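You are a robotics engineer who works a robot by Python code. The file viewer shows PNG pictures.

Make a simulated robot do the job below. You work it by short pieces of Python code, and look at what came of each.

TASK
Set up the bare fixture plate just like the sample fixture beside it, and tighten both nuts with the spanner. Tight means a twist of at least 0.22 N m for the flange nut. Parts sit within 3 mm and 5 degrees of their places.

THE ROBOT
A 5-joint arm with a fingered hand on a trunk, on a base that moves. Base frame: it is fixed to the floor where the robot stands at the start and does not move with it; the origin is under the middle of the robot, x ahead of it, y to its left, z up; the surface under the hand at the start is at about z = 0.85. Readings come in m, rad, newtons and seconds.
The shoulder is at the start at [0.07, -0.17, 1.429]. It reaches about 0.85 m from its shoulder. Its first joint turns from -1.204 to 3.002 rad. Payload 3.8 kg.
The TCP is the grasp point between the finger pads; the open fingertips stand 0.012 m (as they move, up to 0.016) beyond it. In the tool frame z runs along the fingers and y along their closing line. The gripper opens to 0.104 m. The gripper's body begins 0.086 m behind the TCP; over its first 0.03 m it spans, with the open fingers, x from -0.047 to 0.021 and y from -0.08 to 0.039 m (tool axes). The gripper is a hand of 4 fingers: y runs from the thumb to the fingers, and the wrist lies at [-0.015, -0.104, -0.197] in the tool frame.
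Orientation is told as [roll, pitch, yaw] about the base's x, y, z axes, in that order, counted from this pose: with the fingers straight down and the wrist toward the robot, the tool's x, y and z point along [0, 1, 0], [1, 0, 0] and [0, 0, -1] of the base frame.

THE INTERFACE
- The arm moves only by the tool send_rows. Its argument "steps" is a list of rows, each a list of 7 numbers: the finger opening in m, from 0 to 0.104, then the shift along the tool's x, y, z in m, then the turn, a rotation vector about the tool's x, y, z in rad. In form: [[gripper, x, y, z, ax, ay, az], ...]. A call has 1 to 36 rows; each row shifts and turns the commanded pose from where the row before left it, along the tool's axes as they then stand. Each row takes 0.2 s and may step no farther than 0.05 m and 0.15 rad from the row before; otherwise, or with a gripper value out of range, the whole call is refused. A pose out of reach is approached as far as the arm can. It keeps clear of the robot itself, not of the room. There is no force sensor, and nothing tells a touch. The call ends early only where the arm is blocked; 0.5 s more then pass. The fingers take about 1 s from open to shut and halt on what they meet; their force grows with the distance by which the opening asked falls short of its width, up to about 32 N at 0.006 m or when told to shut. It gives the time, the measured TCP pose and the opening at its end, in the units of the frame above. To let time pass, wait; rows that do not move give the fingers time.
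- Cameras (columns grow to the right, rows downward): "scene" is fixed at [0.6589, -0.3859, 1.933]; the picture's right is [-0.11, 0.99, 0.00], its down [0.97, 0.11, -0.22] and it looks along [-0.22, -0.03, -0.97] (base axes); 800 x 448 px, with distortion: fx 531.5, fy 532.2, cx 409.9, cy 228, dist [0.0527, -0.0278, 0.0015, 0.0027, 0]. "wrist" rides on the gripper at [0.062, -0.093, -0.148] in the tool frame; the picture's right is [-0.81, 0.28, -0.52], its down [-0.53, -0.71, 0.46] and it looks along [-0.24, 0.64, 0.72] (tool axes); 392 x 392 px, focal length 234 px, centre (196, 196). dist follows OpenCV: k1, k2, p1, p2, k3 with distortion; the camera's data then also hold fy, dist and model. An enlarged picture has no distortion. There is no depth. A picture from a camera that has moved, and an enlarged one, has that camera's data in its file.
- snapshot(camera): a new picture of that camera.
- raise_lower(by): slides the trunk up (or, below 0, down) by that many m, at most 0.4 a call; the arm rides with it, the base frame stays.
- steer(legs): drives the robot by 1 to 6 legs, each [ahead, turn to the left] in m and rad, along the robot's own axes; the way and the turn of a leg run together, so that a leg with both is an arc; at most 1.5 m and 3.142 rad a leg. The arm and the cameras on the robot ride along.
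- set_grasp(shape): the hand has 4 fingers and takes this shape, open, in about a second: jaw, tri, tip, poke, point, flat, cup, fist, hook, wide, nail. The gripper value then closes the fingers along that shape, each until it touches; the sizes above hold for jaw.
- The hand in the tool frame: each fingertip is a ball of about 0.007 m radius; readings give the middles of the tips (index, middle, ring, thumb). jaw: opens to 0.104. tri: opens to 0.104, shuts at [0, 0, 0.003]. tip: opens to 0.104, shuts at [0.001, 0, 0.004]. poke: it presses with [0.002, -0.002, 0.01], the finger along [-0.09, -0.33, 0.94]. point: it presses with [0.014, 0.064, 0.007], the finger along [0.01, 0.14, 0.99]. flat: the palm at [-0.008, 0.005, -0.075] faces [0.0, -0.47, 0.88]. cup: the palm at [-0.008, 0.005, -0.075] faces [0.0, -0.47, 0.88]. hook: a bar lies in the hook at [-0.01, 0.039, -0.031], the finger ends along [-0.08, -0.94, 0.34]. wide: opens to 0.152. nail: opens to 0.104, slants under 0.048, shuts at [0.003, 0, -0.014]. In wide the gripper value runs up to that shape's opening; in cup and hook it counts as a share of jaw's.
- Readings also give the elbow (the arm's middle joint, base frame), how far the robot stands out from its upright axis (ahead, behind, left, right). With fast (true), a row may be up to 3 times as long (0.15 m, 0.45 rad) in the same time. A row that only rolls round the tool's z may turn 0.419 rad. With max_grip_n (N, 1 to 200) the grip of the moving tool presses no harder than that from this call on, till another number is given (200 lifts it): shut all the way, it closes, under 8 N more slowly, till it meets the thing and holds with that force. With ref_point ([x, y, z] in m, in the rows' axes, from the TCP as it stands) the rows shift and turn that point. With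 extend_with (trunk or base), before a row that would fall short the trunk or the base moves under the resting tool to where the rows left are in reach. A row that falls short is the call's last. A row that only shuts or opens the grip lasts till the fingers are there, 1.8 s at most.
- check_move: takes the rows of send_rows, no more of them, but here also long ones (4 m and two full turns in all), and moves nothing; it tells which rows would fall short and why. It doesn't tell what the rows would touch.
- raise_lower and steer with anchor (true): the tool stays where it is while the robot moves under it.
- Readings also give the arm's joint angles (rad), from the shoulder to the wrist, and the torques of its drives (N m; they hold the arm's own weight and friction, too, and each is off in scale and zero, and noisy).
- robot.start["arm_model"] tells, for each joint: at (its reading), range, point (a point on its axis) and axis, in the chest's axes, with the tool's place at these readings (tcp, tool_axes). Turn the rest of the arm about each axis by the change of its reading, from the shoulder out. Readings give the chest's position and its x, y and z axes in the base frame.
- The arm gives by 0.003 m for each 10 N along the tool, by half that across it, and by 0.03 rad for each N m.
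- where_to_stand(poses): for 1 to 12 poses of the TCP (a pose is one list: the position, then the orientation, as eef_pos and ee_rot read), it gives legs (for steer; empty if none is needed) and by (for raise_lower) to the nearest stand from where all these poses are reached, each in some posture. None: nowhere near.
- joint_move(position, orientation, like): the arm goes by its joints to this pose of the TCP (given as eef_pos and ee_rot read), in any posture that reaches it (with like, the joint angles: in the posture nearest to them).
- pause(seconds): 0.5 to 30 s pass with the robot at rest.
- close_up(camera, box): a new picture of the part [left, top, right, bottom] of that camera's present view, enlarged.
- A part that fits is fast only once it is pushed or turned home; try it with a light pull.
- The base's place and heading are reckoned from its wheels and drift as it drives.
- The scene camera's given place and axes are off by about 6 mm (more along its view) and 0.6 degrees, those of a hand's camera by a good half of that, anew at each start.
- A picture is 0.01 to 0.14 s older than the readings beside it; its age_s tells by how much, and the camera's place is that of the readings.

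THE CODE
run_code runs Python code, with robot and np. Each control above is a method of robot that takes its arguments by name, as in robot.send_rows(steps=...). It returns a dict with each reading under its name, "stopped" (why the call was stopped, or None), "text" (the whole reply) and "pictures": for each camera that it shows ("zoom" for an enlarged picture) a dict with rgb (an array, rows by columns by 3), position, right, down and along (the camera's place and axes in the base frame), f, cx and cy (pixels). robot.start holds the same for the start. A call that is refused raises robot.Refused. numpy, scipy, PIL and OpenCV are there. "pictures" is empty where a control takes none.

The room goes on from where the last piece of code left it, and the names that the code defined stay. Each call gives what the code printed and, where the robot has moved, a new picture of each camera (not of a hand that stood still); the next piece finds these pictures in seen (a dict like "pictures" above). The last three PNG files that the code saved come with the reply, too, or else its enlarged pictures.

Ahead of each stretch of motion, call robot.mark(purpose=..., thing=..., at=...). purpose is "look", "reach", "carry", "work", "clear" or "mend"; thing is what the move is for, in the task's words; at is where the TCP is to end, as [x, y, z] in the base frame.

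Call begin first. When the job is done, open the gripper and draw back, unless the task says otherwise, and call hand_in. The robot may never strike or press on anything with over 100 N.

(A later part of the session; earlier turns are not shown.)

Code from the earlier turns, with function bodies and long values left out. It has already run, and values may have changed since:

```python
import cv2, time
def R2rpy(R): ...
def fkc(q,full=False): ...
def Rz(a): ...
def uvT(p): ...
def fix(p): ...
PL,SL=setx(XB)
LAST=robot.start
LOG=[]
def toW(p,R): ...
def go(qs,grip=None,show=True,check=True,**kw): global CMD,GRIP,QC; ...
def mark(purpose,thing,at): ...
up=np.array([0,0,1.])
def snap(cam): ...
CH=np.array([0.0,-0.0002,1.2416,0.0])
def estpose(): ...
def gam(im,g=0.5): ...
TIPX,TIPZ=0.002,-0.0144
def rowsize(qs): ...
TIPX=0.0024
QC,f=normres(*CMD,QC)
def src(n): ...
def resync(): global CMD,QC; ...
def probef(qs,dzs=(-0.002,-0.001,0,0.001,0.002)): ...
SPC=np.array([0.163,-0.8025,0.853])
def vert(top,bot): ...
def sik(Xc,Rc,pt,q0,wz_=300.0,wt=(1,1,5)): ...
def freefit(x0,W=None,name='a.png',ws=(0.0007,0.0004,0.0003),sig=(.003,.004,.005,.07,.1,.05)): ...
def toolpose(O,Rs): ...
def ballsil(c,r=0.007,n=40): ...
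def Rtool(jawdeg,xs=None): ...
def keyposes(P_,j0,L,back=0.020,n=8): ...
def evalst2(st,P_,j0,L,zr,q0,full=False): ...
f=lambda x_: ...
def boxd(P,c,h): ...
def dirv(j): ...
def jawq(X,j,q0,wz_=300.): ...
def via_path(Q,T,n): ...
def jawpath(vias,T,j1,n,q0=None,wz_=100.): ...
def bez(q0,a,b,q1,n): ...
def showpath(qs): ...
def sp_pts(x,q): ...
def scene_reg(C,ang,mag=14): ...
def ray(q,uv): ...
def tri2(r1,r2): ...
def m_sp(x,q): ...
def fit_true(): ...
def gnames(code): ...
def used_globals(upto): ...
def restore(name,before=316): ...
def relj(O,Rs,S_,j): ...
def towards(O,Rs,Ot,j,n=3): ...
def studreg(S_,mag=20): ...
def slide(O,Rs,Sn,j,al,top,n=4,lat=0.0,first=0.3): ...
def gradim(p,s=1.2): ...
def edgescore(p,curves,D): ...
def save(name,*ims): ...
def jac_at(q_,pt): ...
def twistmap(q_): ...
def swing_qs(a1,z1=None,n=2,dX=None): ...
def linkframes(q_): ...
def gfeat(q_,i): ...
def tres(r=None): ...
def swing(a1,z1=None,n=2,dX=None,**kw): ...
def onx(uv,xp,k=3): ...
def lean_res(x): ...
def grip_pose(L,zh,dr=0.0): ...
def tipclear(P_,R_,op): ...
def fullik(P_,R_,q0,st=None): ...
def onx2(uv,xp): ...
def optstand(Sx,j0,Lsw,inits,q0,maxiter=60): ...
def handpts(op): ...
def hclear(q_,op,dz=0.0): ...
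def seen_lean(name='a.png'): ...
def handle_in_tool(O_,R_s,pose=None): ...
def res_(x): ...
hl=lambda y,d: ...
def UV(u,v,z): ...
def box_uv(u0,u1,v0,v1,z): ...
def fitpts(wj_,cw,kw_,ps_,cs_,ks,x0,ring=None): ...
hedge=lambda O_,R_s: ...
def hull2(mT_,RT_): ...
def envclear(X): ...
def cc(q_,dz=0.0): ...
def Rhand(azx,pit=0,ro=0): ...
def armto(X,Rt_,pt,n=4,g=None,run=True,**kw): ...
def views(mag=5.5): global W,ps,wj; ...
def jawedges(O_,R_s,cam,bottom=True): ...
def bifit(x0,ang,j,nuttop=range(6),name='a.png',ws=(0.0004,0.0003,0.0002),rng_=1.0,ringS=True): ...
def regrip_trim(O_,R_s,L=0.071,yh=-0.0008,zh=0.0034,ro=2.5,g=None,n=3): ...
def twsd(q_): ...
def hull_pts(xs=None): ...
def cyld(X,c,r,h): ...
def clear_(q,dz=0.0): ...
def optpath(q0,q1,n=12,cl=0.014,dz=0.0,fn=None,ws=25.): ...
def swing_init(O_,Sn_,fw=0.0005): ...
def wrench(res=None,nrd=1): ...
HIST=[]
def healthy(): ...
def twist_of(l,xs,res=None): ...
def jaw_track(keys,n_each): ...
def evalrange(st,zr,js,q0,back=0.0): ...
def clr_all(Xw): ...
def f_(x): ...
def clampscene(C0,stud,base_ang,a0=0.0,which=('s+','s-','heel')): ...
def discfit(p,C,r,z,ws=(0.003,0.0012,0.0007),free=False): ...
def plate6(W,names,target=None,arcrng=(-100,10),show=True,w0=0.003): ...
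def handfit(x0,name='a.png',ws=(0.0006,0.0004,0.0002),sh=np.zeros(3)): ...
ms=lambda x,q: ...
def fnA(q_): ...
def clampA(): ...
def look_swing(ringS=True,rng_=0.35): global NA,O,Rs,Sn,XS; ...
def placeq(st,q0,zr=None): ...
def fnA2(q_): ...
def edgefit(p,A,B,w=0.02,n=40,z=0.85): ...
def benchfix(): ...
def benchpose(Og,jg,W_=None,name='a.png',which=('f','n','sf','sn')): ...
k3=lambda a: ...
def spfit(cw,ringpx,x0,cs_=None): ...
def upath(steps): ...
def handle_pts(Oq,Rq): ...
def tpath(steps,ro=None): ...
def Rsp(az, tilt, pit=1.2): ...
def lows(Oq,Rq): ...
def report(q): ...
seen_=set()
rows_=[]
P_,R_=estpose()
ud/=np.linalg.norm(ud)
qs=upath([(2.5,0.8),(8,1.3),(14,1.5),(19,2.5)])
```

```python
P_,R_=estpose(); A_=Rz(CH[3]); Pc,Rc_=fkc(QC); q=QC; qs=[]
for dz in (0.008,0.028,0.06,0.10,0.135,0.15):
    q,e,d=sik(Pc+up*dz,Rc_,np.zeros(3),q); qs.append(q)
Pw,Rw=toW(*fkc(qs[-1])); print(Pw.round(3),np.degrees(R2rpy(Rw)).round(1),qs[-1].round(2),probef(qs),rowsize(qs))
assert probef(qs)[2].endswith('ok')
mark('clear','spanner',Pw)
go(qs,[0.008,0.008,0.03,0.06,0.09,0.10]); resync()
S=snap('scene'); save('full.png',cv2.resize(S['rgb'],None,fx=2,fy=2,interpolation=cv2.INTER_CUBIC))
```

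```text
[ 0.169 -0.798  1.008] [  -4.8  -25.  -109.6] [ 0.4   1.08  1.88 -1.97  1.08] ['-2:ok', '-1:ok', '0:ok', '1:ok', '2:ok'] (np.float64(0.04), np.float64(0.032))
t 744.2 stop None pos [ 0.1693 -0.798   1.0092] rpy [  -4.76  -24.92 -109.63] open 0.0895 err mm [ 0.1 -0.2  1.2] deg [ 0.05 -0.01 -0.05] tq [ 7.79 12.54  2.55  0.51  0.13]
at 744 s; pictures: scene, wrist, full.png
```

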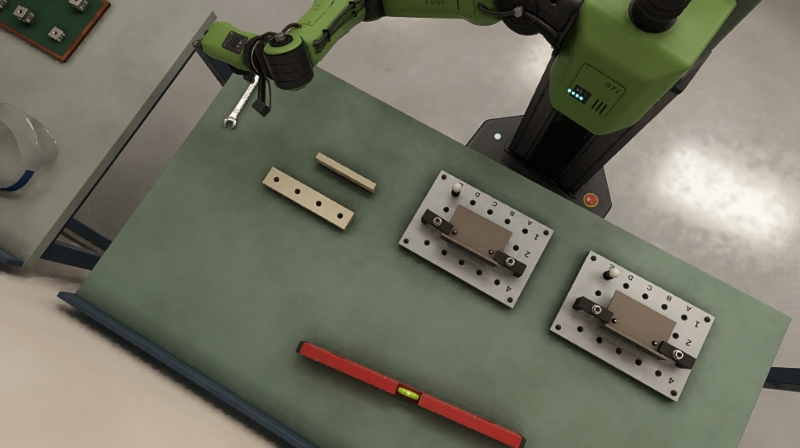

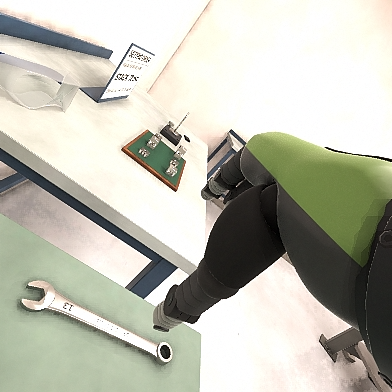

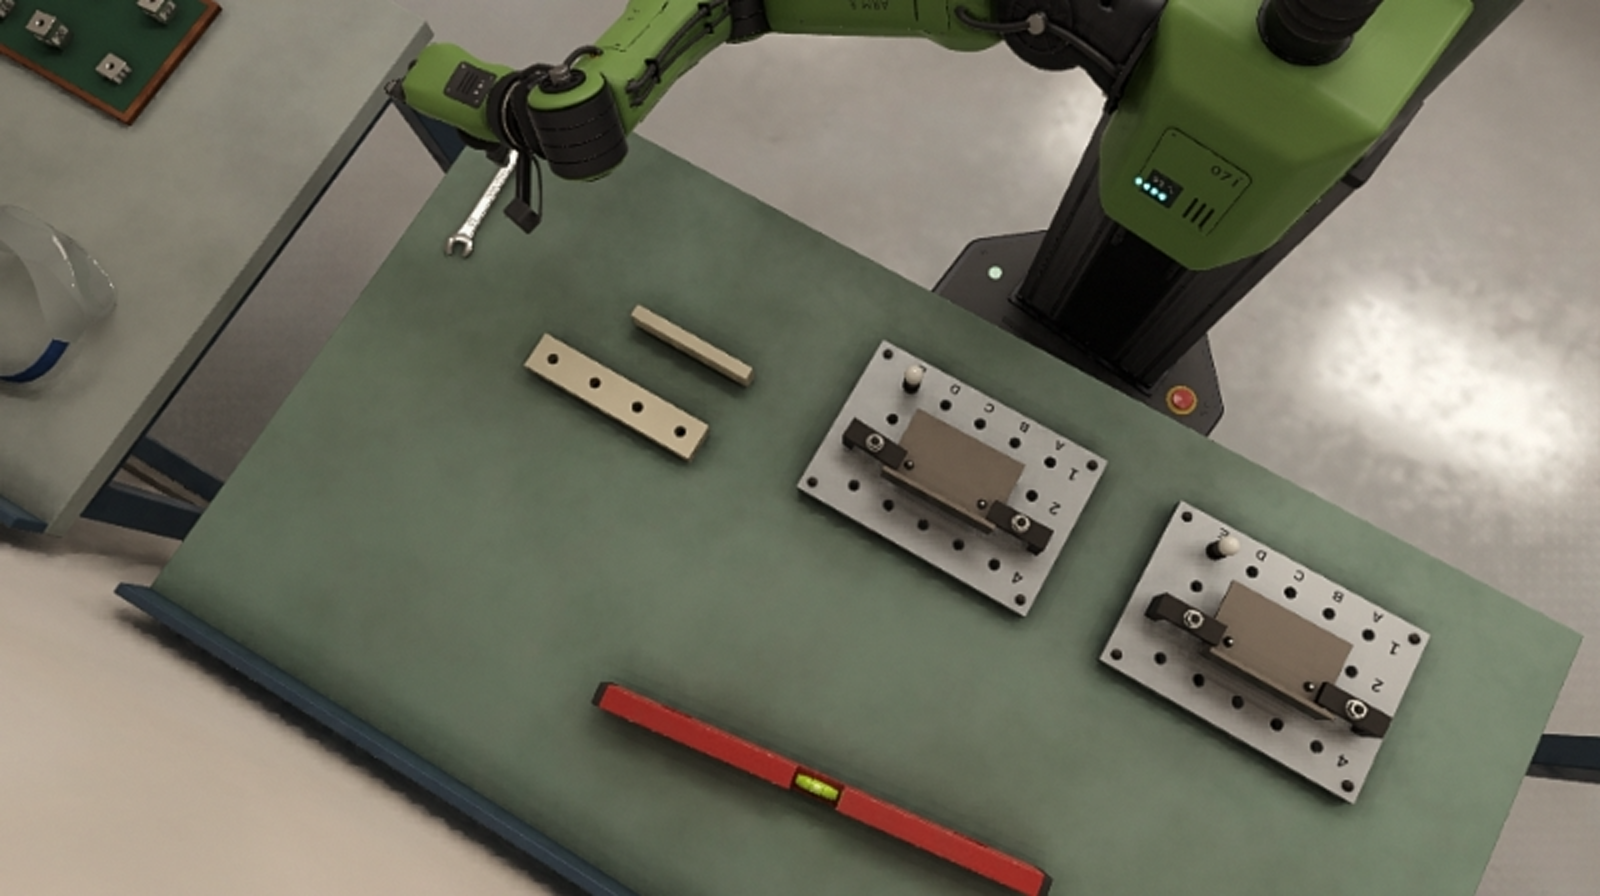

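```python
S0=robot.start['pictures']['scene']['rgb']; S=snap('scene')
save('cmp.png',cv2.resize(np.vstack([S0,S['rgb']]),None,fx=1.6,fy=1.6,interpolation=cv2.INTER_CUBIC))
W=snap('wrist'); qW=fix(W)
def onz(p,px,z):
    d=np.array(p['along'])+np.array(p['right'])*(px[0]-p['cx'])/p['f']+np.array(p['down'])*(px[1]-p['cy'])/p['f']
    o=np.array(p['position']); return o+d*(z-o[2])/d[2]
try:
    h=onz(qW,(36,294),0.855); r_=onz(qW,(165,351),0.858); print('head',h.round(3),'ring',r_.round(3),'centre',((h+r_)/2).round(3),'az',np.degrees(np.arctan2(*(h-r_)[1::-1])).round(1),'SPC',SPC)
except Exception as e: print(e)
print(clampscene(PL,'E3',np.pi/2,-0.06)); print(clampscene(PL,'A3',-np.pi/2))
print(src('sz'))
```

```text
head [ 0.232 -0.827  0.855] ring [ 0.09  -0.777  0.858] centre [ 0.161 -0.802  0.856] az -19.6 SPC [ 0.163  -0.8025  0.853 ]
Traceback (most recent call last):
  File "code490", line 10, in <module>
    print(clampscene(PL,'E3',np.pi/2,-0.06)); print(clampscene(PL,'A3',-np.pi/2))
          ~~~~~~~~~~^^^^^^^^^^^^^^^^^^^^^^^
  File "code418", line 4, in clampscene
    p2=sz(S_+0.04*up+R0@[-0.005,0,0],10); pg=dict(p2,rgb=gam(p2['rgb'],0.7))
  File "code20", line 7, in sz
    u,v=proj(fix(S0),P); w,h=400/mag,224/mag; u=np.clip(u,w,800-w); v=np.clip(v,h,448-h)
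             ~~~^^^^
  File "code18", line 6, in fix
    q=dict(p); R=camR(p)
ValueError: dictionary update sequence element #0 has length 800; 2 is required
at 744 s; pictures: cmp.png
```

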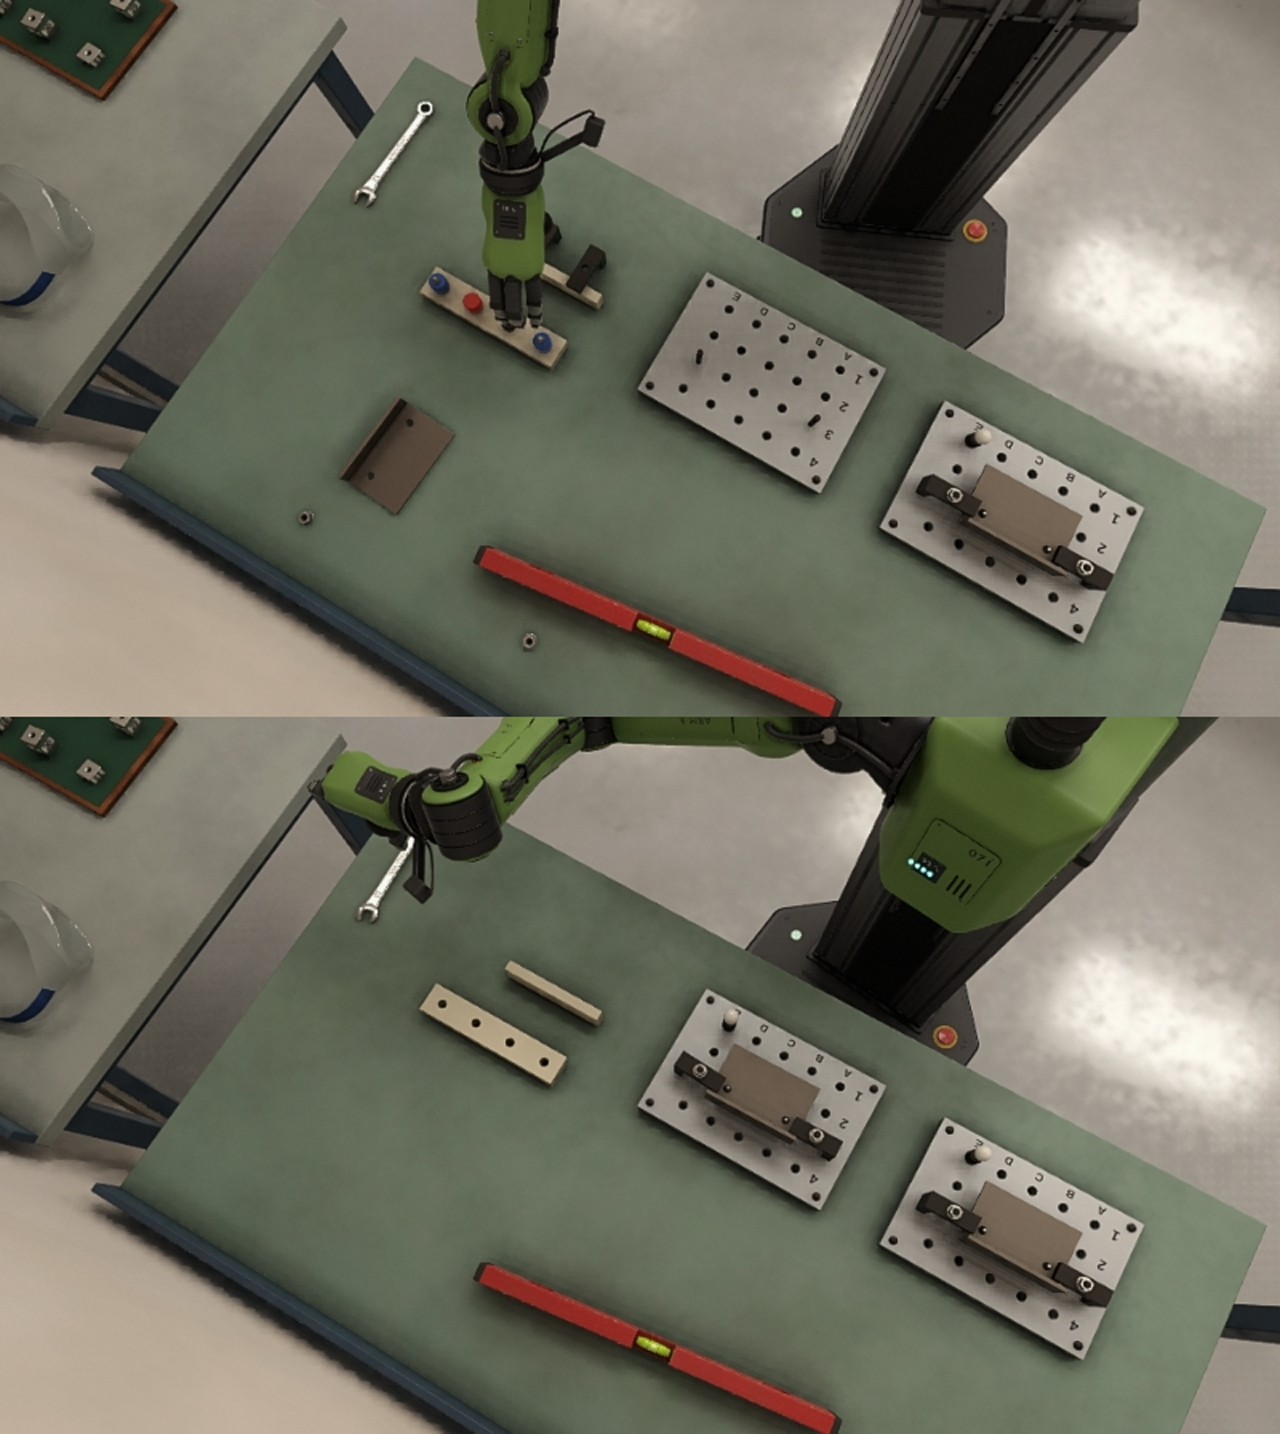

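```python
S0=robot.start['pictures']['scene']
print(clampscene(PL,'E3',np.pi/2,-0.06)); print(clampscene(PL,'A3',-np.pi/2))
a=robot.close_up(camera='scene',box=[385,160,570,320])['pictures']['zoom']['rgb']
b=robot.close_up(camera='scene',box=[540,242,725,402])['pictures']['zoom']['rgb']
print(a.shape,b.shape)
save('both.png',cv2.resize(gam(np.hstack([a,b]),0.75),None,fx=1.5,fy=1.5,interpolation=cv2.INTER_CUBIC))
```

```text
E3 offset [0.51 0.22] turn -3.61
[[[126 134 118]
  [127 134 117]
  [130 137 120]
  ...
  [191 187 179]
  [191 188 179]
  [194 189 179]]

 [[127 133 118]
  [128 134 118]
  [129 135 119]
  ...
  [188 184 176]
  [188 184 176]
  [188 184 175]]

 [[128 134 118]
  [129 135 119]
  [130 135 120]
  ...
  [187 183 175]
  [187 183 174]
  [188 183 175]]

 ...

 [[118 125 109]
  [118 125 108]
  [118 124 108]
  ...
  [140 126 111]
  [140 126 112]
  [141 127 111]]

 [[119 126 110]
  [120 127 111]
  [119 125 110]
  ...
  [139 125 110]
  [137 124 108]
  [137 124 108]]

 [[121 128 112]
  [119 126 111]
  [117 124 109]
  ...
  [139 125 110]
  [138 124 108]
  [138 124 108]]]
A3 offset [0.03 0.86] turn 0.52
[[[143 128 114]
  [142 127 115]
  [141 126 113]
  ...
  [113 119 103]
  [111 116 101]
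  [111 117 102]]

 [[143 129 114]
  [141 127 113]
  [140 126 111]
  ...
  [114 120 106]
  [113 119 104]
  [112 118 104]]

 [[144 129 114]
  [140 126 111]
  [140 126 111]
  ...
  [113 120 105]
  [114 121 106]
  [113 120 105]]

 ...

 [[102 102  90]
  [118 117 106]
  [137 134 123]
  ...
  [132 141 124]
  [133 142 125]
  [134 143 125]]

 [[ 78  84  70]
  [ 93  96  83]
  [112 113 101]
  ...
  [132 142 125]
  [133 142 124]
  [135 144 126]]

 [[ 81  91  76]
  [ 79  87  73]
  [ 79  83  69]
  ...
  [131 141 124]
  [133 143 126]
  [133 143 125]]]
(448, 800, 3) (448, 800, 3)
at 744 s; pictures: both.png
```

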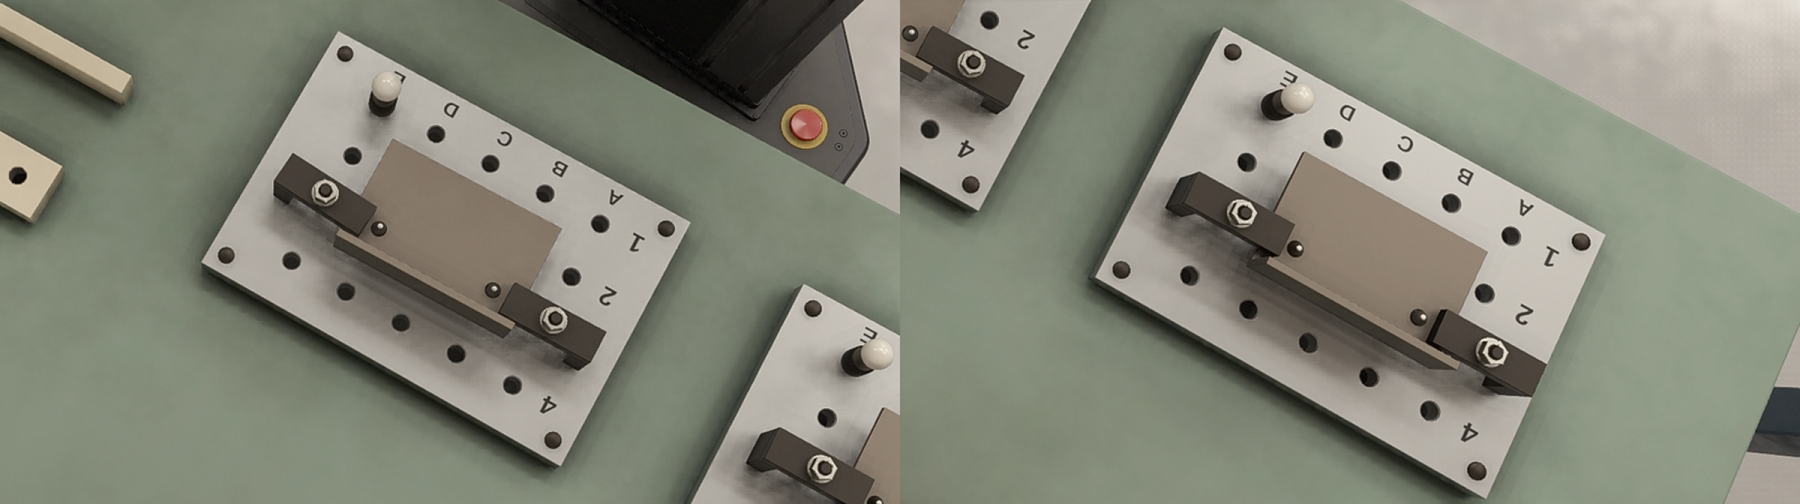

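Request:
hand_in()

```text
Handed in.
```

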